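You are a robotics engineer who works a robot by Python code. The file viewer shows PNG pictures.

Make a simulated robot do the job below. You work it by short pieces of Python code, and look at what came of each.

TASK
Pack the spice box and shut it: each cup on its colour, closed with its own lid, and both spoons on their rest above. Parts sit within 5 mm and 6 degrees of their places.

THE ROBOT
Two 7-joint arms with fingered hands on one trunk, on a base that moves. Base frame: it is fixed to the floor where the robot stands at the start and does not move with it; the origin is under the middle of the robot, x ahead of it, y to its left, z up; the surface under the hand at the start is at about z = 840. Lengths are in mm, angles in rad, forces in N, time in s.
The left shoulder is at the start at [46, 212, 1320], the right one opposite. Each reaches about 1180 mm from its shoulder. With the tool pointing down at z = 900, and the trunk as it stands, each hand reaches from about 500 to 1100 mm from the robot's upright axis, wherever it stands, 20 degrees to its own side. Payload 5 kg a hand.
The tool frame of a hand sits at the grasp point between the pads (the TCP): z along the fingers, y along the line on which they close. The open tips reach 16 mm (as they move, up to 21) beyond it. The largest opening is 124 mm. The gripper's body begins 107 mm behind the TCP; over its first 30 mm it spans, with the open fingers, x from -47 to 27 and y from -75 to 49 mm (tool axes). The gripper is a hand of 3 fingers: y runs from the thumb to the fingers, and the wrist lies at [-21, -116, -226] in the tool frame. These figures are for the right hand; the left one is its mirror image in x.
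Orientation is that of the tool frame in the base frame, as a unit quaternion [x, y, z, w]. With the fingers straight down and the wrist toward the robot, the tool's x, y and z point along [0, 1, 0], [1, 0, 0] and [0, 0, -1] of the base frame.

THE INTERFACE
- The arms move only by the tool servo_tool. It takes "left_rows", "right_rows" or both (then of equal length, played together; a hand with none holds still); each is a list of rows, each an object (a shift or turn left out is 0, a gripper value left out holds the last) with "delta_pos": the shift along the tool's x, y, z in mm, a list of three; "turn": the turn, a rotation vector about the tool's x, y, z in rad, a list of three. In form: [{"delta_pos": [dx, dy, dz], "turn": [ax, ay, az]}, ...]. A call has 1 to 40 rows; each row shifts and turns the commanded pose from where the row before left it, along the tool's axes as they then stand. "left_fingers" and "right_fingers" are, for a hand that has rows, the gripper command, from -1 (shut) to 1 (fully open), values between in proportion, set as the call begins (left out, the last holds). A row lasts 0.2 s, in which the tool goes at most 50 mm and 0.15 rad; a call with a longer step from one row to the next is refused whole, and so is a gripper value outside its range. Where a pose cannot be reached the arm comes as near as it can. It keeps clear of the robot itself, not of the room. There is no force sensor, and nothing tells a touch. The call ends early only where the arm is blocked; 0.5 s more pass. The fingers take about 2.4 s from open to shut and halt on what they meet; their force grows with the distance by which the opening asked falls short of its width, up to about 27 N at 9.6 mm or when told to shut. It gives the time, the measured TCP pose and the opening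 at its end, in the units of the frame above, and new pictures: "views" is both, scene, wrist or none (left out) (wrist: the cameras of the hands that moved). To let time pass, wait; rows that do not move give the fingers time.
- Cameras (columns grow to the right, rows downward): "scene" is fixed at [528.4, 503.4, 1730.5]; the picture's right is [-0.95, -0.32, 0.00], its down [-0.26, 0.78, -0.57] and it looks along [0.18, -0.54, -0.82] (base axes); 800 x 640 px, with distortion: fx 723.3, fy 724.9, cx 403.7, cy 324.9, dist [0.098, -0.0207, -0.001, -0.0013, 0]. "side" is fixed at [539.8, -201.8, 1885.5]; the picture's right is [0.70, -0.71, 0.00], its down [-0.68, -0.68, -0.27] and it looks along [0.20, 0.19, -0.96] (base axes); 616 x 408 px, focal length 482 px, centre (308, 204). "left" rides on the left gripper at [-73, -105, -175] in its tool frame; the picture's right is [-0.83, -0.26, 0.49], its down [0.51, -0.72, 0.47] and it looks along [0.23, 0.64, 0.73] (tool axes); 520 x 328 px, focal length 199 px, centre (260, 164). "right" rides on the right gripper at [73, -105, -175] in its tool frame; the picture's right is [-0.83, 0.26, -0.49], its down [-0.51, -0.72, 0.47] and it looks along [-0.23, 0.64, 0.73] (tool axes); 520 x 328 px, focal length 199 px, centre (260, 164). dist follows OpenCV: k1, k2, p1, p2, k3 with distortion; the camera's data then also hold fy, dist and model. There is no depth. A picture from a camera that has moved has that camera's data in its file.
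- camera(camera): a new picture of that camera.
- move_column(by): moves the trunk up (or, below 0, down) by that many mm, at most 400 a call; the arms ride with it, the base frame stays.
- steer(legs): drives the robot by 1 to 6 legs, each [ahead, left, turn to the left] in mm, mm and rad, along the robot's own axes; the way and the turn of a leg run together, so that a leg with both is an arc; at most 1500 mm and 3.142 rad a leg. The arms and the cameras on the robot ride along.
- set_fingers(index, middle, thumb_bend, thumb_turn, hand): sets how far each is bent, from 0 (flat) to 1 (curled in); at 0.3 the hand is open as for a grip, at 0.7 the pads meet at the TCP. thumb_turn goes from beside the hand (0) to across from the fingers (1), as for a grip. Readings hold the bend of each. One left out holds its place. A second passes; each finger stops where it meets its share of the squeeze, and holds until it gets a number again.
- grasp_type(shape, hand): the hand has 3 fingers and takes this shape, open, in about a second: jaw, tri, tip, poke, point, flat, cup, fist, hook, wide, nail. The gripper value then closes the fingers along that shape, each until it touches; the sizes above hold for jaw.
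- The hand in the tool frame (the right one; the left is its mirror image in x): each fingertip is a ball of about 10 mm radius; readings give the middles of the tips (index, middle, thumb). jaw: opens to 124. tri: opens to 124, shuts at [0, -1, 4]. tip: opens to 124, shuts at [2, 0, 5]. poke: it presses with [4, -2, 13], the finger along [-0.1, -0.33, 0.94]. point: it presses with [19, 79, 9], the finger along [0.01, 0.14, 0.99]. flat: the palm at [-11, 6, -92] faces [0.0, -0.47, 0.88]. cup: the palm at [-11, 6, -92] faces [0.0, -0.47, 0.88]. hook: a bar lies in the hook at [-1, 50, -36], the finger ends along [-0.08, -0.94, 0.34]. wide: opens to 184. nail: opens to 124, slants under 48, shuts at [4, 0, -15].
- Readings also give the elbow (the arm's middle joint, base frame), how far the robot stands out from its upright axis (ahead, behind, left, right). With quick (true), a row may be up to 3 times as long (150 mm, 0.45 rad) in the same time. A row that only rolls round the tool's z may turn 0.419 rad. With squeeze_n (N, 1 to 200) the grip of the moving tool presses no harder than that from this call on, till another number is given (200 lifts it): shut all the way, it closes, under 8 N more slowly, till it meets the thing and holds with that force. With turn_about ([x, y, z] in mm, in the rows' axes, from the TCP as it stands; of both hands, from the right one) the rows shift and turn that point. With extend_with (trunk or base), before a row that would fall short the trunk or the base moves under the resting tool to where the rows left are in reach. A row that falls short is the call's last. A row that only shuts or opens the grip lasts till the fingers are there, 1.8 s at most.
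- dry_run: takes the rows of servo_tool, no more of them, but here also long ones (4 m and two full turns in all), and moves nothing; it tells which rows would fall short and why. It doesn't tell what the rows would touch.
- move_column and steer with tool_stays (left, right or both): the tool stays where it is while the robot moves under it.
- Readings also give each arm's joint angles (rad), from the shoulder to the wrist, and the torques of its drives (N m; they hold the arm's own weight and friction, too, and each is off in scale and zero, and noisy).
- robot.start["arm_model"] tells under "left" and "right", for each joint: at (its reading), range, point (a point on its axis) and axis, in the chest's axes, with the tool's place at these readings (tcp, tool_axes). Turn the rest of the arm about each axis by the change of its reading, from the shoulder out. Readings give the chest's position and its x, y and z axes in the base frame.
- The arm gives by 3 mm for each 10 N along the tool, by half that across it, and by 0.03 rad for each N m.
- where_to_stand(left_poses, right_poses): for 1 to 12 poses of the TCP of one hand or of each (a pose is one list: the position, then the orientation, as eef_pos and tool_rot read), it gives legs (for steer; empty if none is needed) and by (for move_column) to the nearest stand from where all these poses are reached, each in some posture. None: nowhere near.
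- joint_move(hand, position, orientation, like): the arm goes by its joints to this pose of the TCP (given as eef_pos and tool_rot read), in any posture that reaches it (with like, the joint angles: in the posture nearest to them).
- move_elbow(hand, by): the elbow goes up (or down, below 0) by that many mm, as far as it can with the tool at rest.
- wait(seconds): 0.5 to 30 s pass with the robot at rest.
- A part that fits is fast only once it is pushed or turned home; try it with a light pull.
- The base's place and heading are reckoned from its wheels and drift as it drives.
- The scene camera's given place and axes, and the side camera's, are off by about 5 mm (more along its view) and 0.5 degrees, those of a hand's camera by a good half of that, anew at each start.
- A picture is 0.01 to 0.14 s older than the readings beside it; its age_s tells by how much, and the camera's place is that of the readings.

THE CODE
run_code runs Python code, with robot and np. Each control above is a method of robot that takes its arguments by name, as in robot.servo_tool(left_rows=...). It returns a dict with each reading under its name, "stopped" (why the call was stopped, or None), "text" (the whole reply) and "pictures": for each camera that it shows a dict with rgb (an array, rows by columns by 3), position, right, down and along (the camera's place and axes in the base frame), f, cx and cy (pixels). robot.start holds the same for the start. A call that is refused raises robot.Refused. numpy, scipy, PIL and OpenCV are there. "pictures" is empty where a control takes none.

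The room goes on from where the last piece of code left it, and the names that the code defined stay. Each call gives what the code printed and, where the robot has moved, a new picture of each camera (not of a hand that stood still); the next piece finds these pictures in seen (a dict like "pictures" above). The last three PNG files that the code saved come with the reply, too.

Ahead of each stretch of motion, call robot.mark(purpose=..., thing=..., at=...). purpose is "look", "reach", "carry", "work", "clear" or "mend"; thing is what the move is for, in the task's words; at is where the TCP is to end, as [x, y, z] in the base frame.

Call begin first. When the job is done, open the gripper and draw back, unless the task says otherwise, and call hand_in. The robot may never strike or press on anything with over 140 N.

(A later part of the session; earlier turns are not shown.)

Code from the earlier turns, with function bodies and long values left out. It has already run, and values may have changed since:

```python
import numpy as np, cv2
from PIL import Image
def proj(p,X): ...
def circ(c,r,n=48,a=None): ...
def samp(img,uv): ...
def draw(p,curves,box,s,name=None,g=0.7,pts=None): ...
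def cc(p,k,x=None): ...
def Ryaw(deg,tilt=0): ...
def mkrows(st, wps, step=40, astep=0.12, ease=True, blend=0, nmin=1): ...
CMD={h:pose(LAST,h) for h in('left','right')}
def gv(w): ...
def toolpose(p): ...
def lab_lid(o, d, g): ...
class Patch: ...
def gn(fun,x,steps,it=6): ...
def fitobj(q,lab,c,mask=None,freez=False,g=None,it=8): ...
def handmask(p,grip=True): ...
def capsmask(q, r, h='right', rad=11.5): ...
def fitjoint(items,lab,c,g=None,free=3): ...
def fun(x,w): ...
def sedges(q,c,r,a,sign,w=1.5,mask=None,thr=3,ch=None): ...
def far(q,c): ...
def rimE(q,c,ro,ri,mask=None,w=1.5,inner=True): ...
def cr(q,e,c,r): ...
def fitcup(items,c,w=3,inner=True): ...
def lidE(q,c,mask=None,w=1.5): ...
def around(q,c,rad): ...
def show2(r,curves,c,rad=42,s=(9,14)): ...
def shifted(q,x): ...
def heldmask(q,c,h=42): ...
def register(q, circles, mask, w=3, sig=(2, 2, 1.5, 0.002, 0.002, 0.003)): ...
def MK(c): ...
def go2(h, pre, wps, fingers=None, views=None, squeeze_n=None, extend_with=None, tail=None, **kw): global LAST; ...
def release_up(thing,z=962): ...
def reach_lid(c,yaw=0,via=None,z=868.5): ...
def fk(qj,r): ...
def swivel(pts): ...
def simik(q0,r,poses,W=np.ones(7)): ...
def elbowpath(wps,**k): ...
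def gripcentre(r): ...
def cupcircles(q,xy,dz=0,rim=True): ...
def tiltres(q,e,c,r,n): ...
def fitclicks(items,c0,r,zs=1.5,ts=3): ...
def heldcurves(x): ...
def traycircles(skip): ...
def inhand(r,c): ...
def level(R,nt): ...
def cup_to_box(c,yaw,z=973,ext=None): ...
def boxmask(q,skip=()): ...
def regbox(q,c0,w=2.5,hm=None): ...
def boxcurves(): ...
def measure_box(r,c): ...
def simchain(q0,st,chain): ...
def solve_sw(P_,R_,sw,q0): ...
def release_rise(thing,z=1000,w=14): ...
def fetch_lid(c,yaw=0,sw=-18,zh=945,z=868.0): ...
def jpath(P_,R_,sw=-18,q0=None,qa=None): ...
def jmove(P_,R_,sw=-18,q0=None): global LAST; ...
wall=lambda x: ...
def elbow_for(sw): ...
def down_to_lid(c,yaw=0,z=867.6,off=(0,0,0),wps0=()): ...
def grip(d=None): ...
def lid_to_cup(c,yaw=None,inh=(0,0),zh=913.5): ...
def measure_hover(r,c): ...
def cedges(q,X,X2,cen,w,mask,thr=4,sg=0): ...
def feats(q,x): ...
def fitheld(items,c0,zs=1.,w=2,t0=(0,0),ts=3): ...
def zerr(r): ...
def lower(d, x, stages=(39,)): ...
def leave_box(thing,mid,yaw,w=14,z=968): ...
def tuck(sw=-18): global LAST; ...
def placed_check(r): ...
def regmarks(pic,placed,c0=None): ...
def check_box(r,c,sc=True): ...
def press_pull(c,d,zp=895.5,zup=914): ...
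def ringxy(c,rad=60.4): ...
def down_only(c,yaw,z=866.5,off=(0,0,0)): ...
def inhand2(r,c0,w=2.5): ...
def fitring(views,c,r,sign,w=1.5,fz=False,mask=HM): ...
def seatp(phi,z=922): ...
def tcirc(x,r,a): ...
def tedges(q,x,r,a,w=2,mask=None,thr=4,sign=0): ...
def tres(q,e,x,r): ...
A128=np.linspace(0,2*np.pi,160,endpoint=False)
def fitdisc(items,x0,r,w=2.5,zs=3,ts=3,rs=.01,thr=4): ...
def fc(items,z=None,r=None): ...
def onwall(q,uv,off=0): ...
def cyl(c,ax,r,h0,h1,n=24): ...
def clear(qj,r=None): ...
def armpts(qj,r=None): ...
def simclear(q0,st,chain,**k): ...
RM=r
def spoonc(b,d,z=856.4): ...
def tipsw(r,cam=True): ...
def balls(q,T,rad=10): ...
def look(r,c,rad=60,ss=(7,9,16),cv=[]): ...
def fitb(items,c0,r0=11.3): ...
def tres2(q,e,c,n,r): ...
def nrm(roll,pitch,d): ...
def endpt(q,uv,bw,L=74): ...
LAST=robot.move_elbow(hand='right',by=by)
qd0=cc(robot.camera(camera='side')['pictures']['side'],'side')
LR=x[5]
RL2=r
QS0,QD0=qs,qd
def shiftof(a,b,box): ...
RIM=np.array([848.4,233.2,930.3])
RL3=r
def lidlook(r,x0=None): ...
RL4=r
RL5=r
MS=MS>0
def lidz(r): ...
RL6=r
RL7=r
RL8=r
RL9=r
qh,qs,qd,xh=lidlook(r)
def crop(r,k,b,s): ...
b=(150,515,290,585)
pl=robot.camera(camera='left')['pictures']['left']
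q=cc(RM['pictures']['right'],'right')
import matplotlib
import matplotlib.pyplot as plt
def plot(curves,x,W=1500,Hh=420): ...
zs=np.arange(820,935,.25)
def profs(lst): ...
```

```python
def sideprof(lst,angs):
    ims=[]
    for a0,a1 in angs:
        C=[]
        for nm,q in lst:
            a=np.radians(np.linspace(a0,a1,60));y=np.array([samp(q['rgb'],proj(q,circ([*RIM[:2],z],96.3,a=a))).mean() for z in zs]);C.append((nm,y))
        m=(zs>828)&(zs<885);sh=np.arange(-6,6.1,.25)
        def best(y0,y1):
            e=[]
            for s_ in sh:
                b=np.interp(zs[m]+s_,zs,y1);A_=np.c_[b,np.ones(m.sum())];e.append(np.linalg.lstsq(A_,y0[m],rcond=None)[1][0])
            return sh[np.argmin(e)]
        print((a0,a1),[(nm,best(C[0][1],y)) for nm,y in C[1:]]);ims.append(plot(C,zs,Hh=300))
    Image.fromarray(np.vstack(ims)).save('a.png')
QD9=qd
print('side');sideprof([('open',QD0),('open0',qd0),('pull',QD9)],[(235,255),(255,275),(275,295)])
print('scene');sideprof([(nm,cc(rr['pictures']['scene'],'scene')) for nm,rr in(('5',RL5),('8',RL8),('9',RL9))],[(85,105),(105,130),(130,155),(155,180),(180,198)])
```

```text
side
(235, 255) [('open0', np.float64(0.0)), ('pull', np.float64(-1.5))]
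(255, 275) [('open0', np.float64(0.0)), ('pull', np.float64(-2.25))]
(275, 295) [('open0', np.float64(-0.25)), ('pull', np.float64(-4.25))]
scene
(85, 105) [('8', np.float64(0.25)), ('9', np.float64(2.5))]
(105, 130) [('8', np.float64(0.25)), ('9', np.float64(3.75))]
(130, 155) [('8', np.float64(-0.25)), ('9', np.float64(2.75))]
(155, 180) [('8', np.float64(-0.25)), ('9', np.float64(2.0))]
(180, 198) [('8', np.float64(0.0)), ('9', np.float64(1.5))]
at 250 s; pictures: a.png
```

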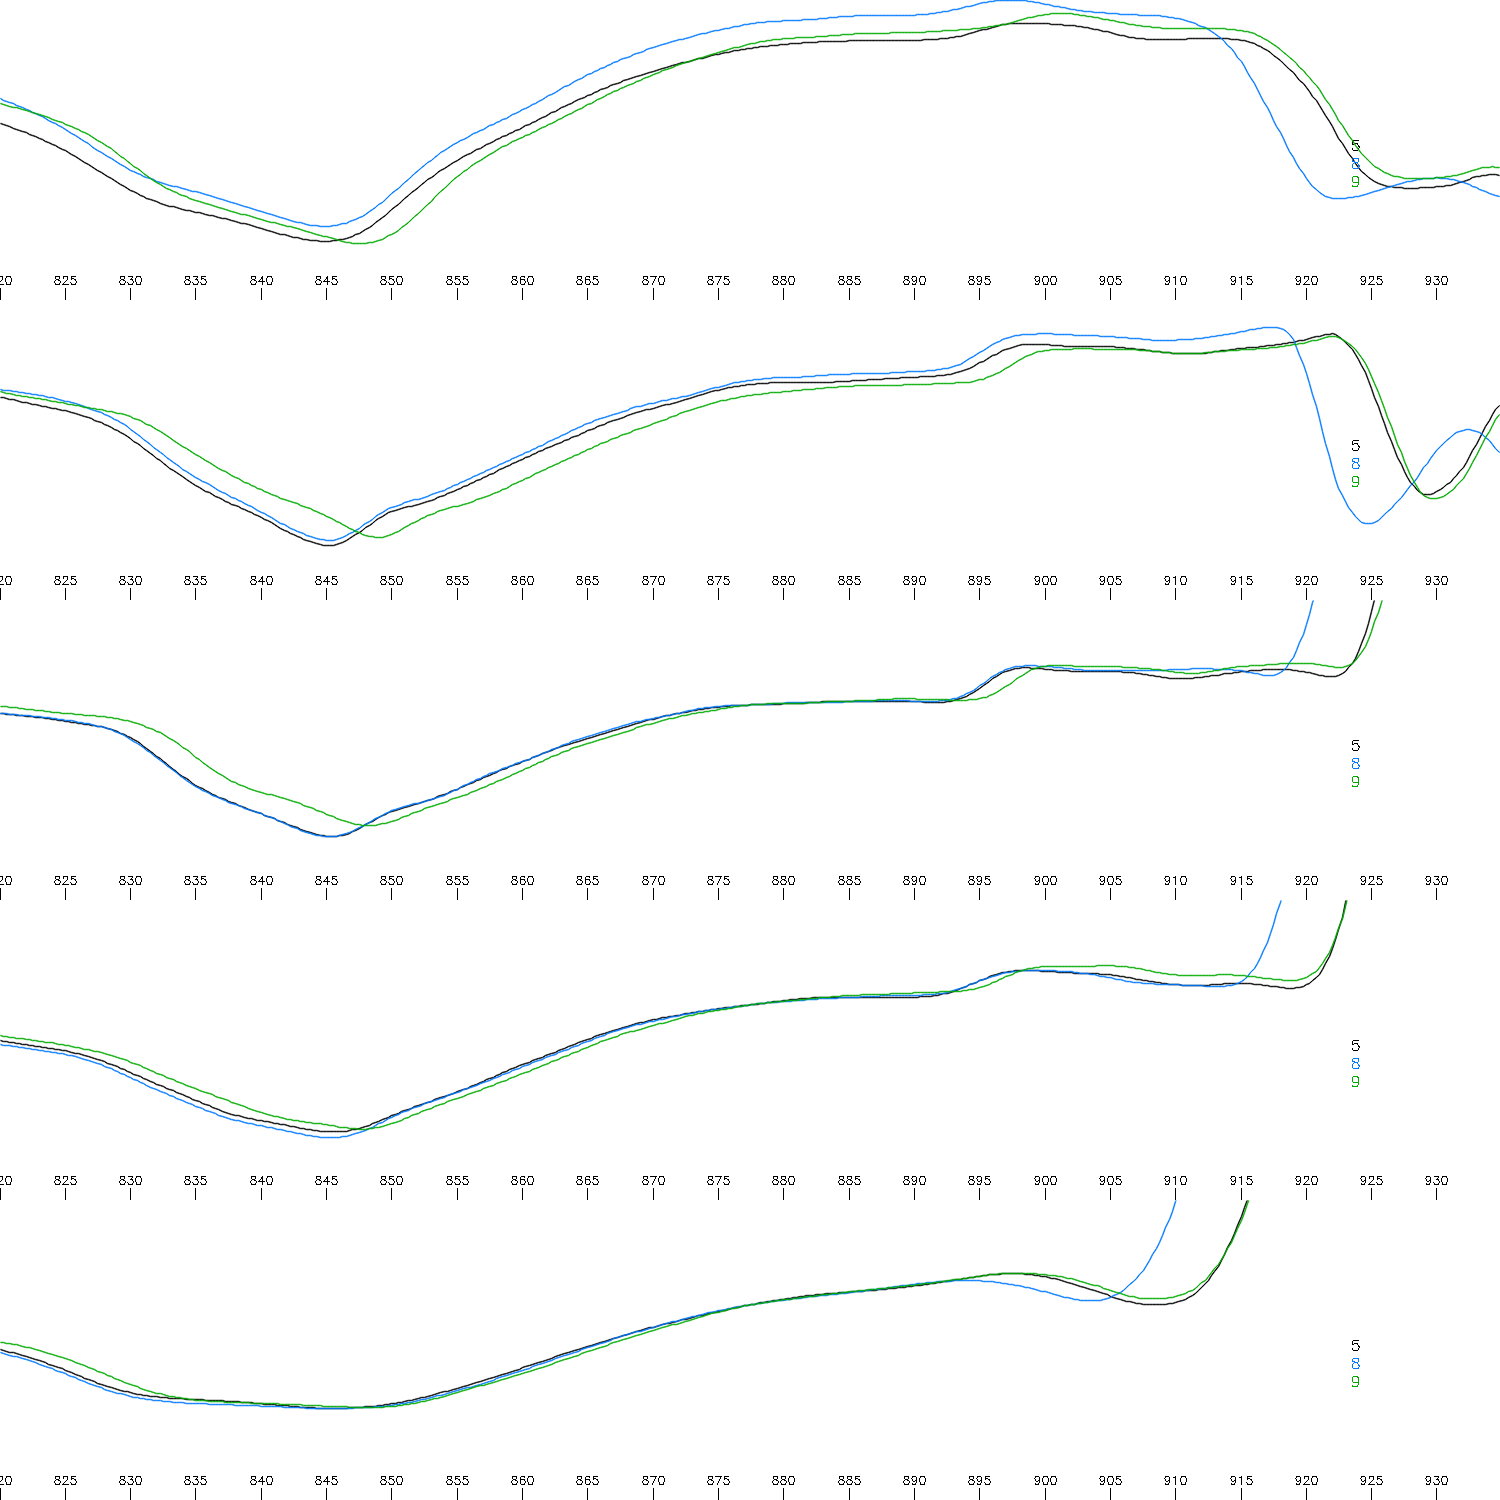

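```python
MD=np.ones((408,616),np.uint8);cv2.fillPoly(MD,[np.array([[274,120],[290,95],[303,73],[320,84],[320,150],[274,150]])],0);MD=MD>0
def lid3(r,qd=None):
    qs=cc(r['pictures']['scene'],'scene');qd=qd or cc(robot.camera(camera='side')['pictures']['side'],'side')
    x,E=fitdisc([(qs,A128,MS,0),(qd,A128,MD,0)],np.r_[848.6,232.5,934,0,0],LR,zs=30,ts=.01,w=2)
    print('  TCP z',r['right_eef_pos'][2],toolpose(r['pictures']['right'])[0][2].round(1),'cmd',CMD['right'][0][2],'tau1,3,5',[r['right_joint torques'][i] for i in(0,2,4)]);return x,qd
lid3(RL9,QD9)
p,R=CMD['right']
r=go2('right',0,[([p[0],p[1],952.5],R)],step=3,ease=False,views='both');RP1=r;x,QP1=lid3(r);lidz(r)
```

```text
c [848.14 232.78 937.11] tilt [ 0. -0.] r 100.67 [88, 27] med mm 0.21
  TCP z 956.3 956.8 cmd 961.0 tau1,3,5 [45.8, 14.22, -1.51]
right t 251.0 pos [847.2 236.4 953.3] err [1.22 1.08 0.8 ] rot err deg [-0.22 -0.39 -0.36] w 19.2 stopped None
  tips [[12.0, 14.4, 4.0], [-12.7, 17.9, 4.4], [0.1, -22.0, 3.3]] elbow [519.8, -119.6, 1261.5] q [1.789, 0.19, -1.717, 1.325, 0.843, -1.389, 1.62] tau [36.71, 0.74, 9.87, -1.35, 0.27, 0.1, 0.01]
  cam-tool [847.72 235.16 953.88]
c [847.97 232.48 934.39] tilt [0. 0.] r 100.67 [89, 32] med mm 0.2
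  TCP z 953.3 953.9 cmd 952.5 tau1,3,5 [36.71, 9.87, 0.27]
c [848.55 232.2  933.  ] tilt [-0. -0.] r 100.67 [89] med mm 0.12
  scene z if centred 934.44
at 251 s; pictures: scene, right, side
```

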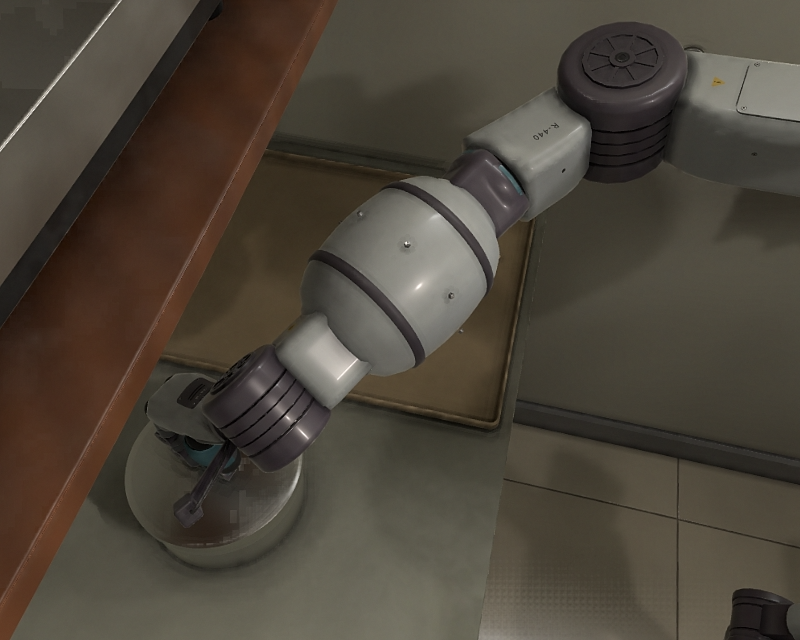

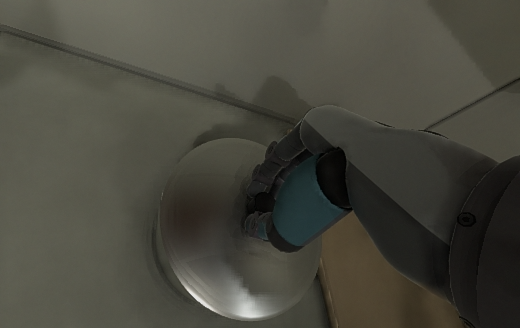

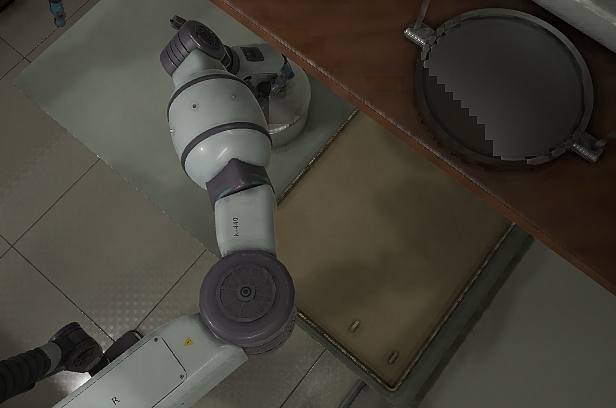

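```python
p,R=CMD['right']
r=go2('right',0,[([p[0],p[1],930.5],R)],step=4.5,ease=False,views='both');RP2=r;x,QP2=lid3(r);lidz(r)
print('side');sideprof([('open',QD0),('pull',QD9),('11N',QP1),('40N',QP2)],[(255,275),(275,295)])
print('scene');sideprof([(nm,cc(rr['pictures']['scene'],'scene')) for nm,rr in(('8',RL8),('9',RL9),('11N',RP1),('40N',RP2))],[(105,130),(155,180)])
```

```text
right t 252.3 pos [847.5 237.3 952.2] err [ 1.52  1.98 21.7 ] rot err deg [ 0.57 -0.12 -0.2 ] w 20.6 stopped None
  tips [[12.0, 14.4, 4.0], [-12.7, 17.9, 4.4], [0.7, -22.6, 2.1]] elbow [521.1, -119.0, 1258.4] q [1.785, 0.187, -1.719, 1.306, 0.852, -1.368, 1.614] tau [10.26, 1.08, -3.55, -0.4, 4.33, 0.45, -0.36]
  cam-tool [848.8  237.47 951.94]
c [848.28 232.52 933.6 ] tilt [0. 0.] r 100.67 [88, 35] med mm 0.18
  TCP z 952.2 951.9 cmd 930.5 tau1,3,5 [10.26, -3.55, 4.33]
c [848.52 232.38 933.  ] tilt [ 0. -0.] r 100.67 [88] med mm 0.13
  scene z if centred 934.18
side
(255, 275) [('pull', np.float64(-2.25)), ('11N', np.float64(-1.0)), ('40N', np.float64(-0.75))]
(275, 295) [('pull', np.float64(-4.25)), ('11N', np.float64(-4.25)), ('40N', np.float64(-4.0))]
scene
(105, 130) [('9', np.float64(3.5)), ('11N', np.float64(3.5)), ('40N', np.float64(3.25))]
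(155, 180) [('9', np.float64(2.25)), ('11N', np.float64(2.25)), ('40N', np.float64(2.0))]
at 252 s; pictures: scene, left, side, a.png
```

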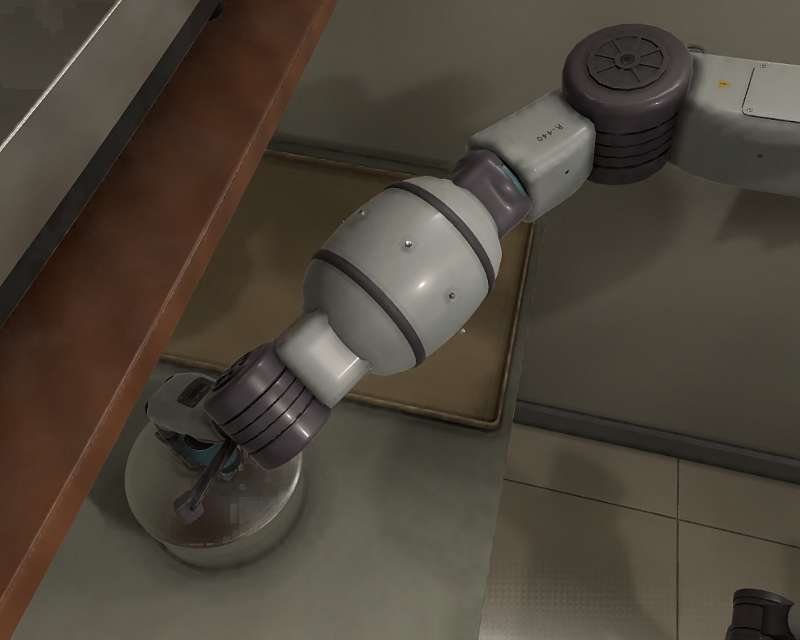

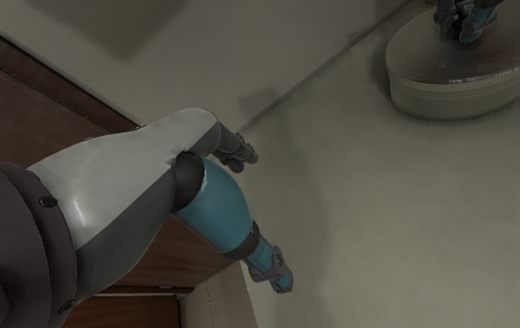

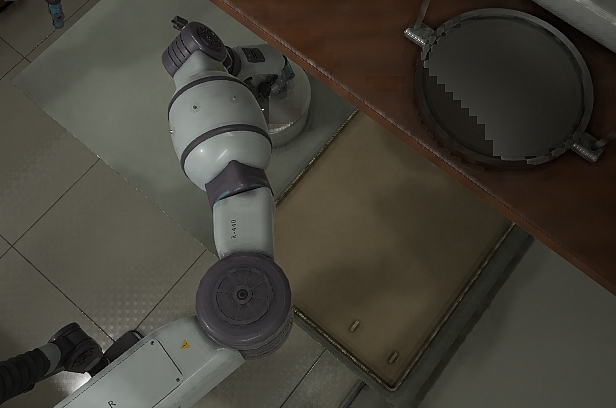

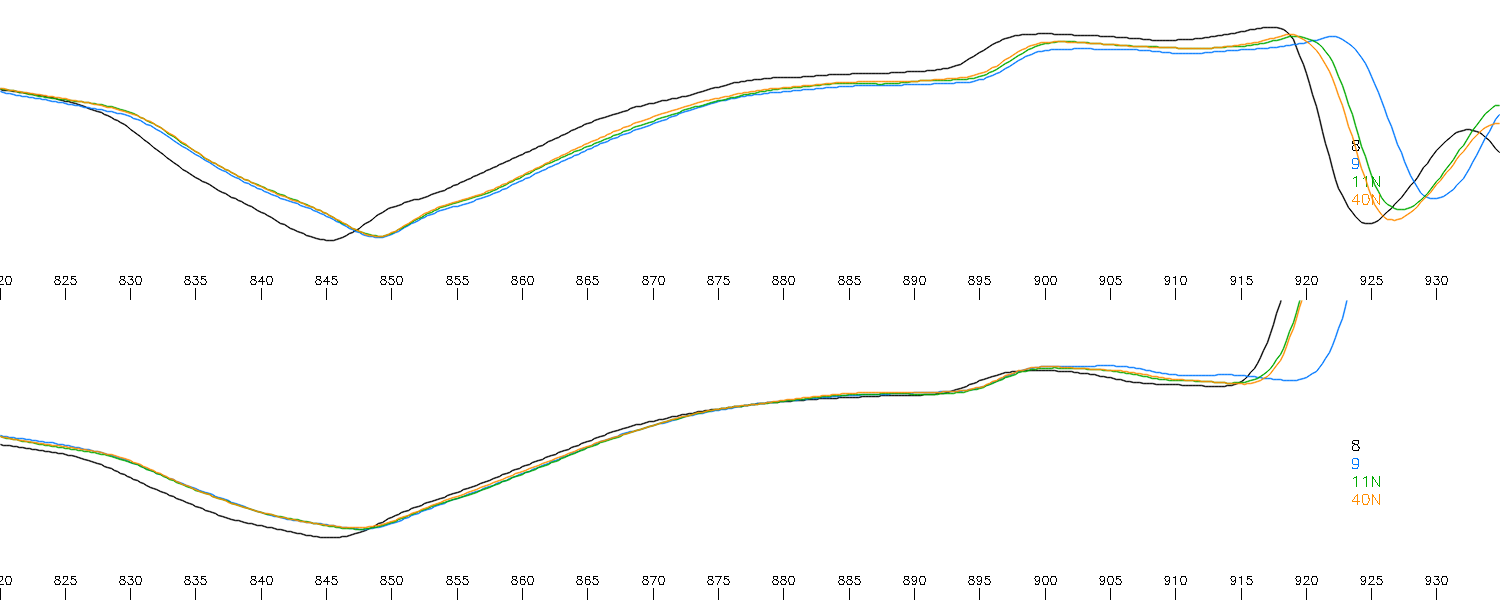

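```python
p,R=CMD['right']
r=go2('right',0,[([p[0],p[1],955],R)],step=5,ease=False,tail=[([([p[0],p[1],959.6],R)],dict(step=1.6,ease=False))],views='both');RP3=r;x,QP3=lid3(r);lidz(r)
print('side');sideprof([('open',QD0),('40N',QP2),('pull2',QP3)],[(255,275),(275,295)])
print('scene');sideprof([(nm,cc(rr['pictures']['scene'],'scene')) for nm,rr in(('40N',RP2),('11N',RP1),('9',RL9),('pull2',RP3))],[(105,130),(155,180)])
```

```text
right t 254.4 pos [849.1 235.3 951.7] err [ 3.12 -0.02 -7.9 ] rot err deg [-0.33 -0.04 -0.04] w 19.5 stopped None
  tips [[11.2, 14.9, 4.1], [-12.7, 17.9, 4.4], [-1.0, -21.7, 3.4]] elbow [521.8, -123.0, 1262.5] q [1.801, 0.192, -1.728, 1.33, 0.853, -1.386, 1.625] tau [50.87, 1.98, 18.06, -2.91, -2.72, 0.22, 0.18]
  cam-tool [849.32 236.86 952.97]
c [848.65 232.1  933.91] tilt [ 0. -0.] r 100.67 [87, 34] med mm 0.17
  TCP z 951.7 953.0 cmd 959.6 tau1,3,5 [50.87, 18.06, -2.72]
c [849.04 231.9  933.  ] tilt [ 0. -0.] r 100.67 [88] med mm 0.14
  scene z if centred 935.52
side
(255, 275) [('40N', np.float64(-0.75)), ('pull2', np.float64(-4.0))]
(275, 295) [('40N', np.float64(-4.0)), ('pull2', np.float64(-6.0))]
scene
(105, 130) [('11N', np.float64(0.25)), ('9', np.float64(0.25)), ('pull2', np.float64(1.75))]
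(155, 180) [('11N', np.float64(0.25)), ('9', np.float64(0.25)), ('pull2', np.float64(2.25))]
at 254 s; pictures: scene, left, side, a.png
```

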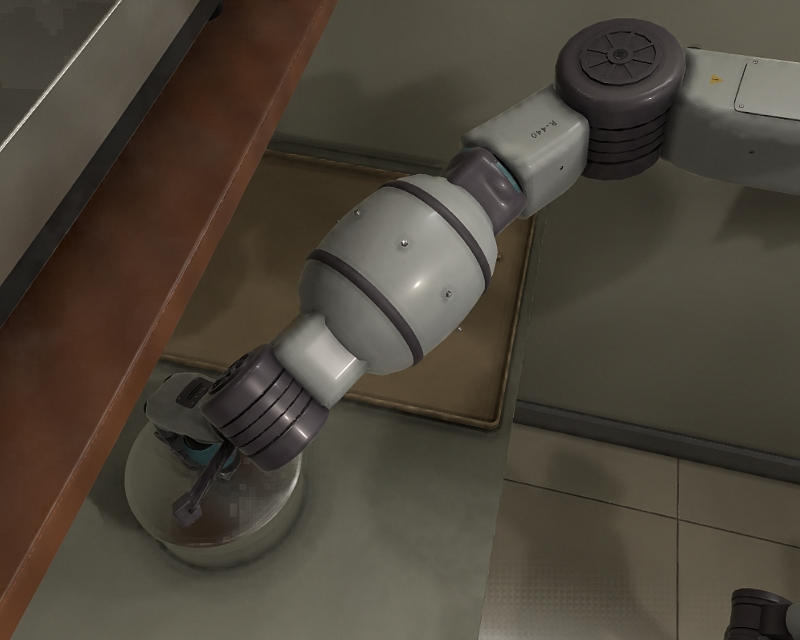

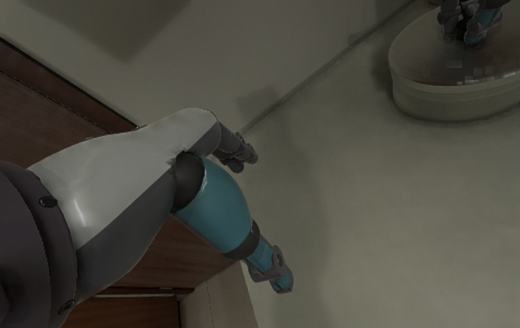

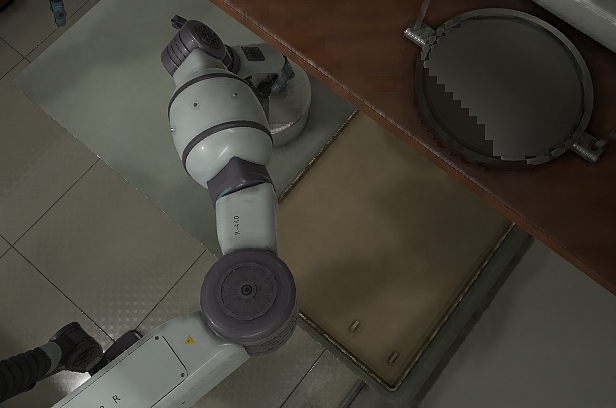

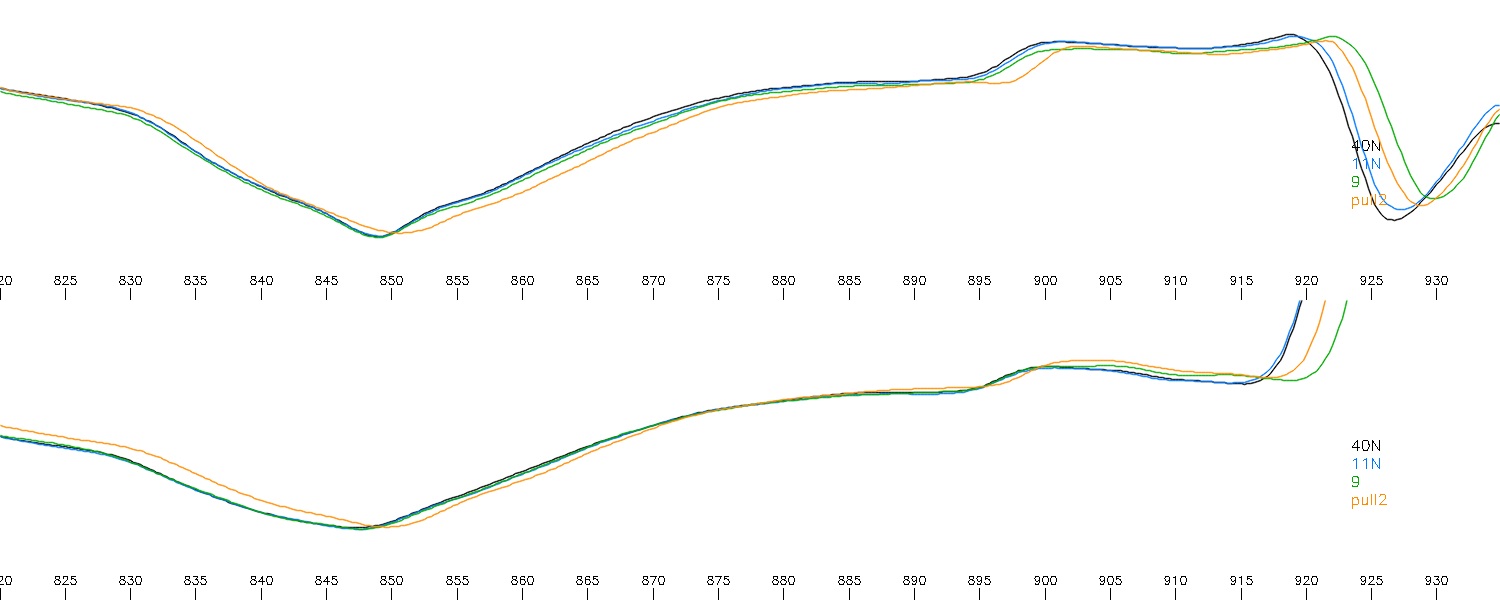

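```python
p,R=CMD['right'];M=[850,35,1012]
wps=[([p[0],p[1],1000],R),(M,Ryaw(-20))]
simclear(LAST['right_joint angles'],CMD['right'],[('back',wps)])
_,o=mkrows(CMD['right'],wps);s=simik(LAST['right_joint angles'],LAST,o);print('top',max(np.vstack(list(armpts(qq).values()))[np.vstack(list(armpts(qq).values()))[:,0]>690][:,2].max() for qq,_ in s))
robot.mark(purpose='clear',thing='box lid',at=M)
r=go2('right',0,[([p[0],p[1],954.5],R)],step=3,ease=False)
r=go2('right',4,[([p[0],p[1],982],R)],step=9,ease=False,fingers=gv(60),tail=[(wps,dict(step=36,blend=18))],views='both');RF=r
print(swivel(fk(r['right_joint angles'],r)[2]),clear(r['right_joint angles'],r))
qs=cc(r['pictures']['scene'],'scene');qd=cc(robot.camera(camera='side')['pictures']['side'],'side')
x,E=fitdisc([(qs,A128,None,0),(qd,A128,MD,0)],np.r_[848.6,232.2,934,0,0],LR,zs=30,ts=3,w=2)
print('scene');sideprof([(nm,cc(rr['pictures']['scene'],'scene')) for nm,rr in(('40N',RP2),('8',RL8),('9',RL9),('pull2',RP3),('final',RF))],[(105,130),(155,180)])
draw(qs,[],(110,375,320,585),5,'b.png',g=.55);qh=cc(r['pictures']['right'],'right');draw(qh,[],(0,100,260,328),4,'c.png',g=.55);
```

```text
back rail (153, 'elbow') wall (96, 'elbow') swivel -95 q [ 1.87  0.57 -1.71  1.58  0.9  -1.32  1.49] elbow [ 469. -295. 1304.]
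top 1316.849292899252
right t 255.2 pos [848.9 235.3 951.3] err [ 2.92 -0.02 -3.2 ] rot err deg [-0.35 -0.2  -0.2 ] w 19.5 stopped None
  tips [[11.2, 14.9, 4.1], [-12.7, 17.9, 4.4], [-1.0, -21.7, 3.4]] elbow [521.1, -119.0, 1262.6] q [1.798, 0.192, -1.728, 1.326, 0.85, -1.384, 1.625] tau [43.11, 1.4, 13.26, -1.97, -1.03, -0.16, 0.06]
right t 260.7 pos [ 851.9   35.2 1010.4] err [ 1.9  0.2 -1.6] rot err deg [-0.35 -0.1  -0.11] w 58.4 stopped None
  tips [[12.4, 40.6, 5.7], [-12.8, 39.4, 5.4], [-0.5, -40.4, 4.2]] elbow [468.6, -293.4, 1299.4] q [1.873, 0.569, -1.702, 1.569, 0.894, -1.328, 1.482] tau [42.54, 2.12, 14.94, -1.76, -1.13, 0.37, 0.07]
  cam-tool [ 852.34   36.36 1009.42]
-95.23156121008385 {'wrist': (490, 417), 'neck': (443, 377), 'bulge': (294, 248), 'fore': (189, 136), 'elbow': (149, 99), 'upper': (166, 136), 'hand': (496, 412)}
c [849.19 232.1  932.62] tilt [ 0.09 -0.3 ] r 100.67 [150, 29] med mm 0.2
scene
(105, 130) [('8', np.float64(-3.25)), ('9', np.float64(0.25)), ('pull2', np.float64(1.75)), ('final', np.float64(2.0))]
(155, 180) [('8', np.float64(-2.0)), ('9', np.float64(0.25)), ('pull2', np.float64(2.25)), ('final', np.float64(4.25))]
at 261 s; pictures: scene, right, side, a.png, b.png, c.png
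```

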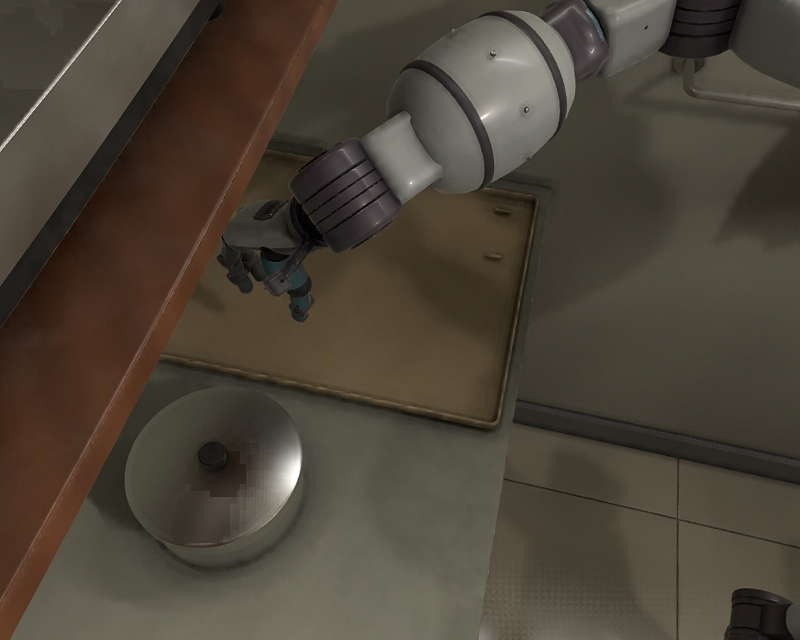

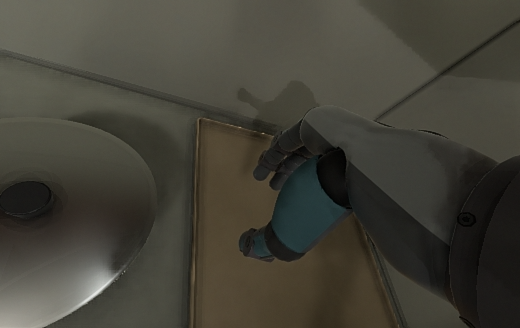

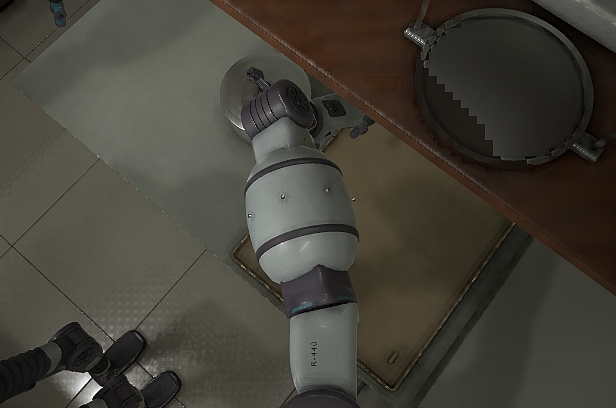

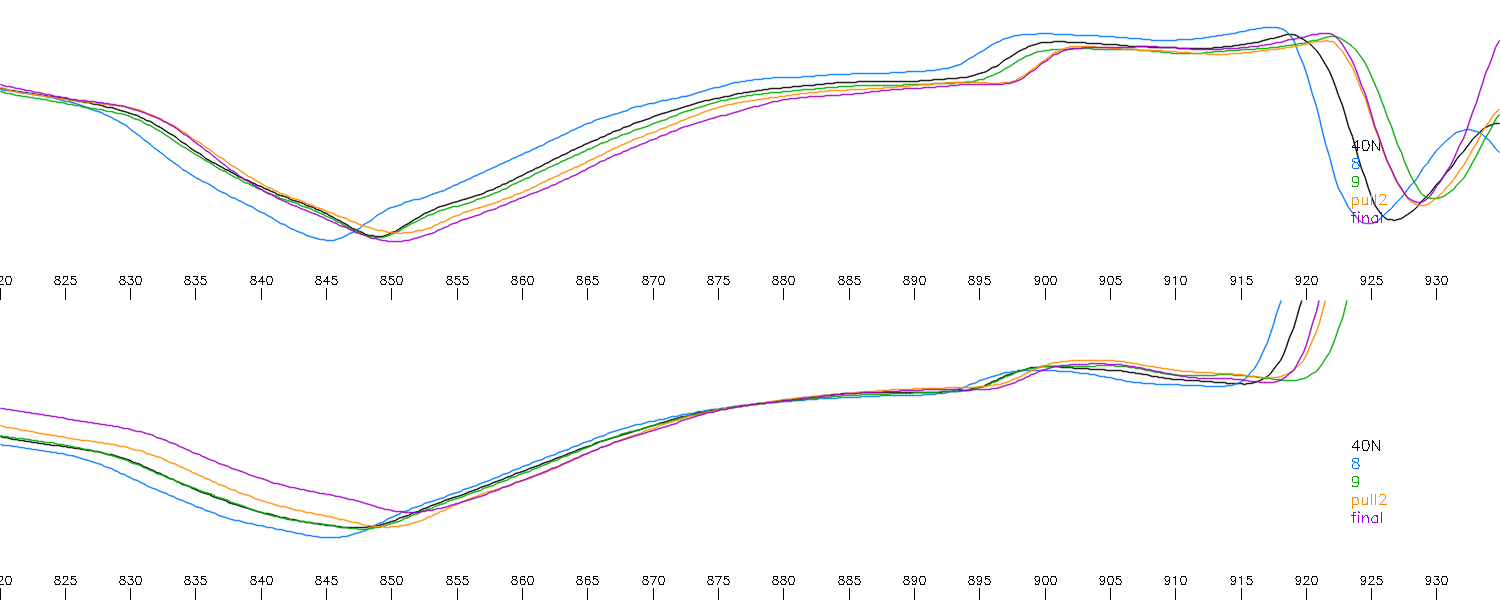

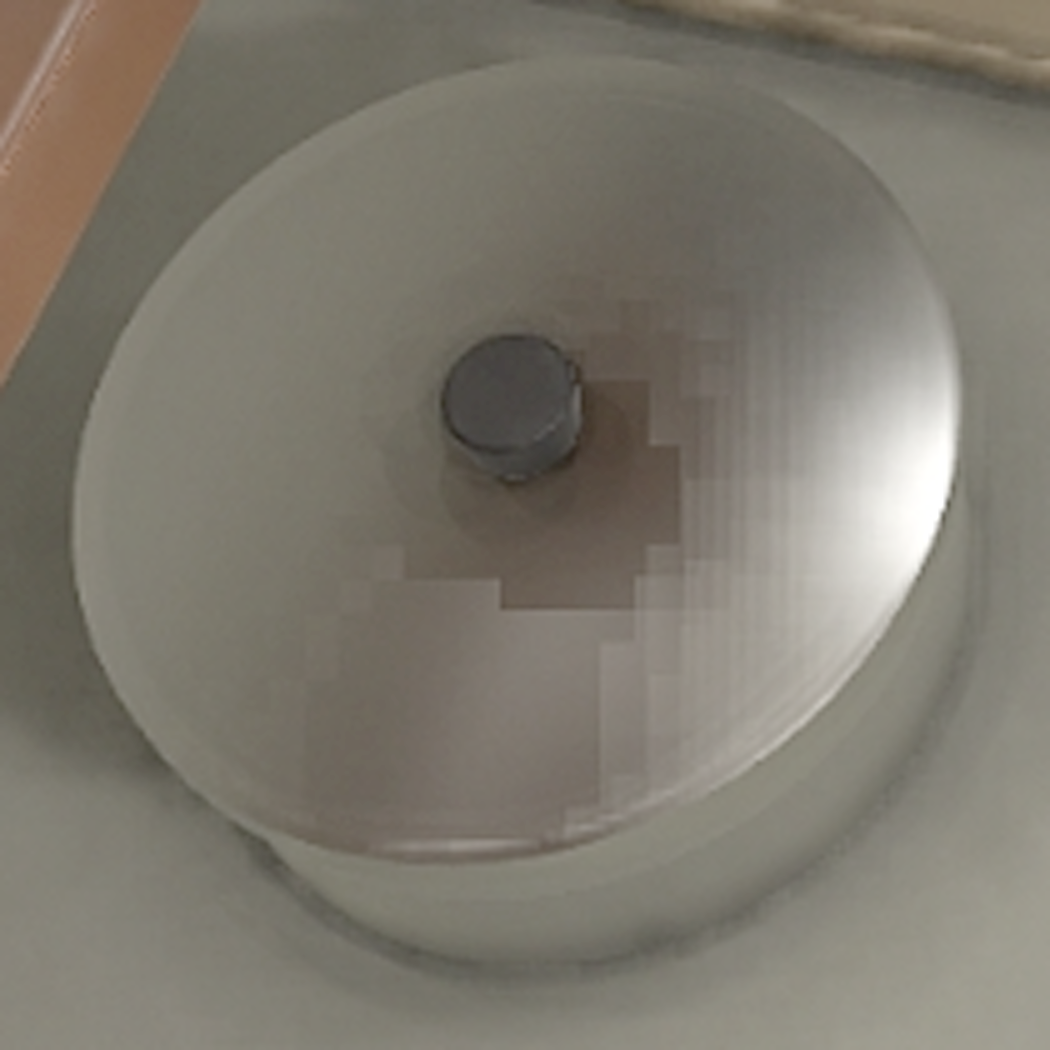

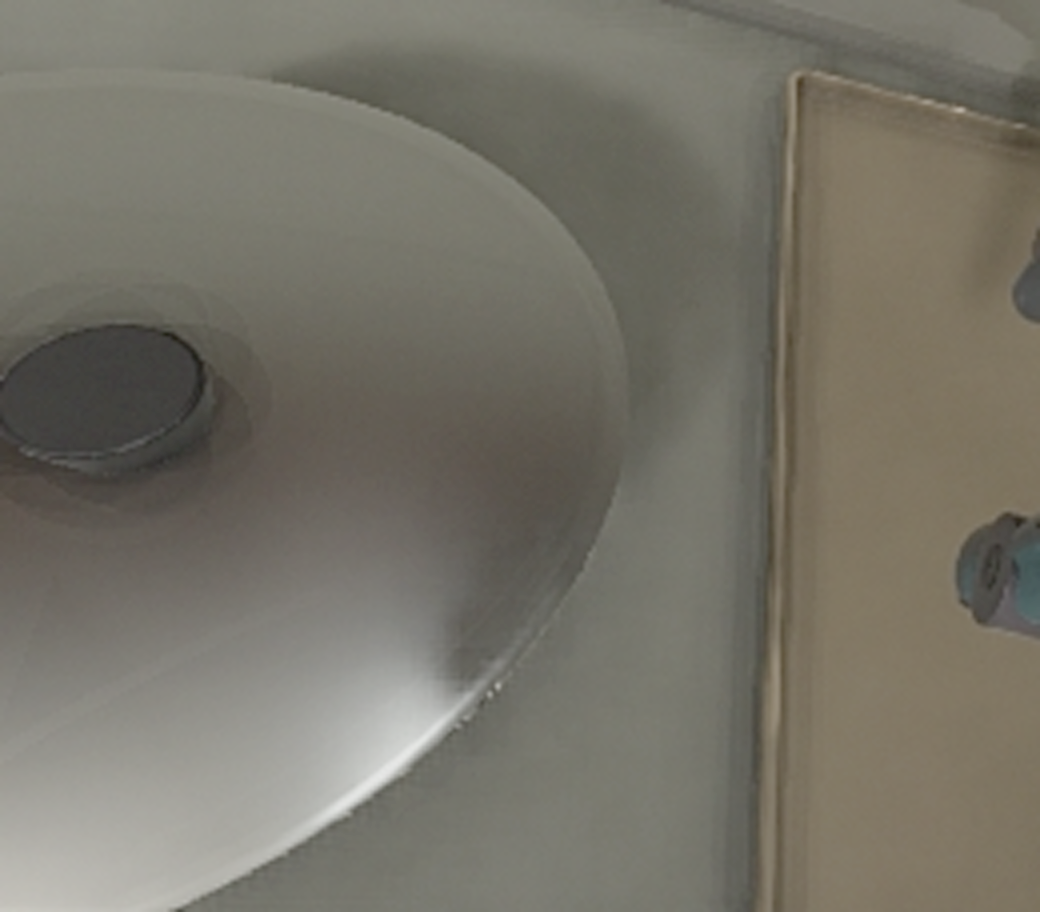

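Request:
hand_in()

```text
Handed in.
```

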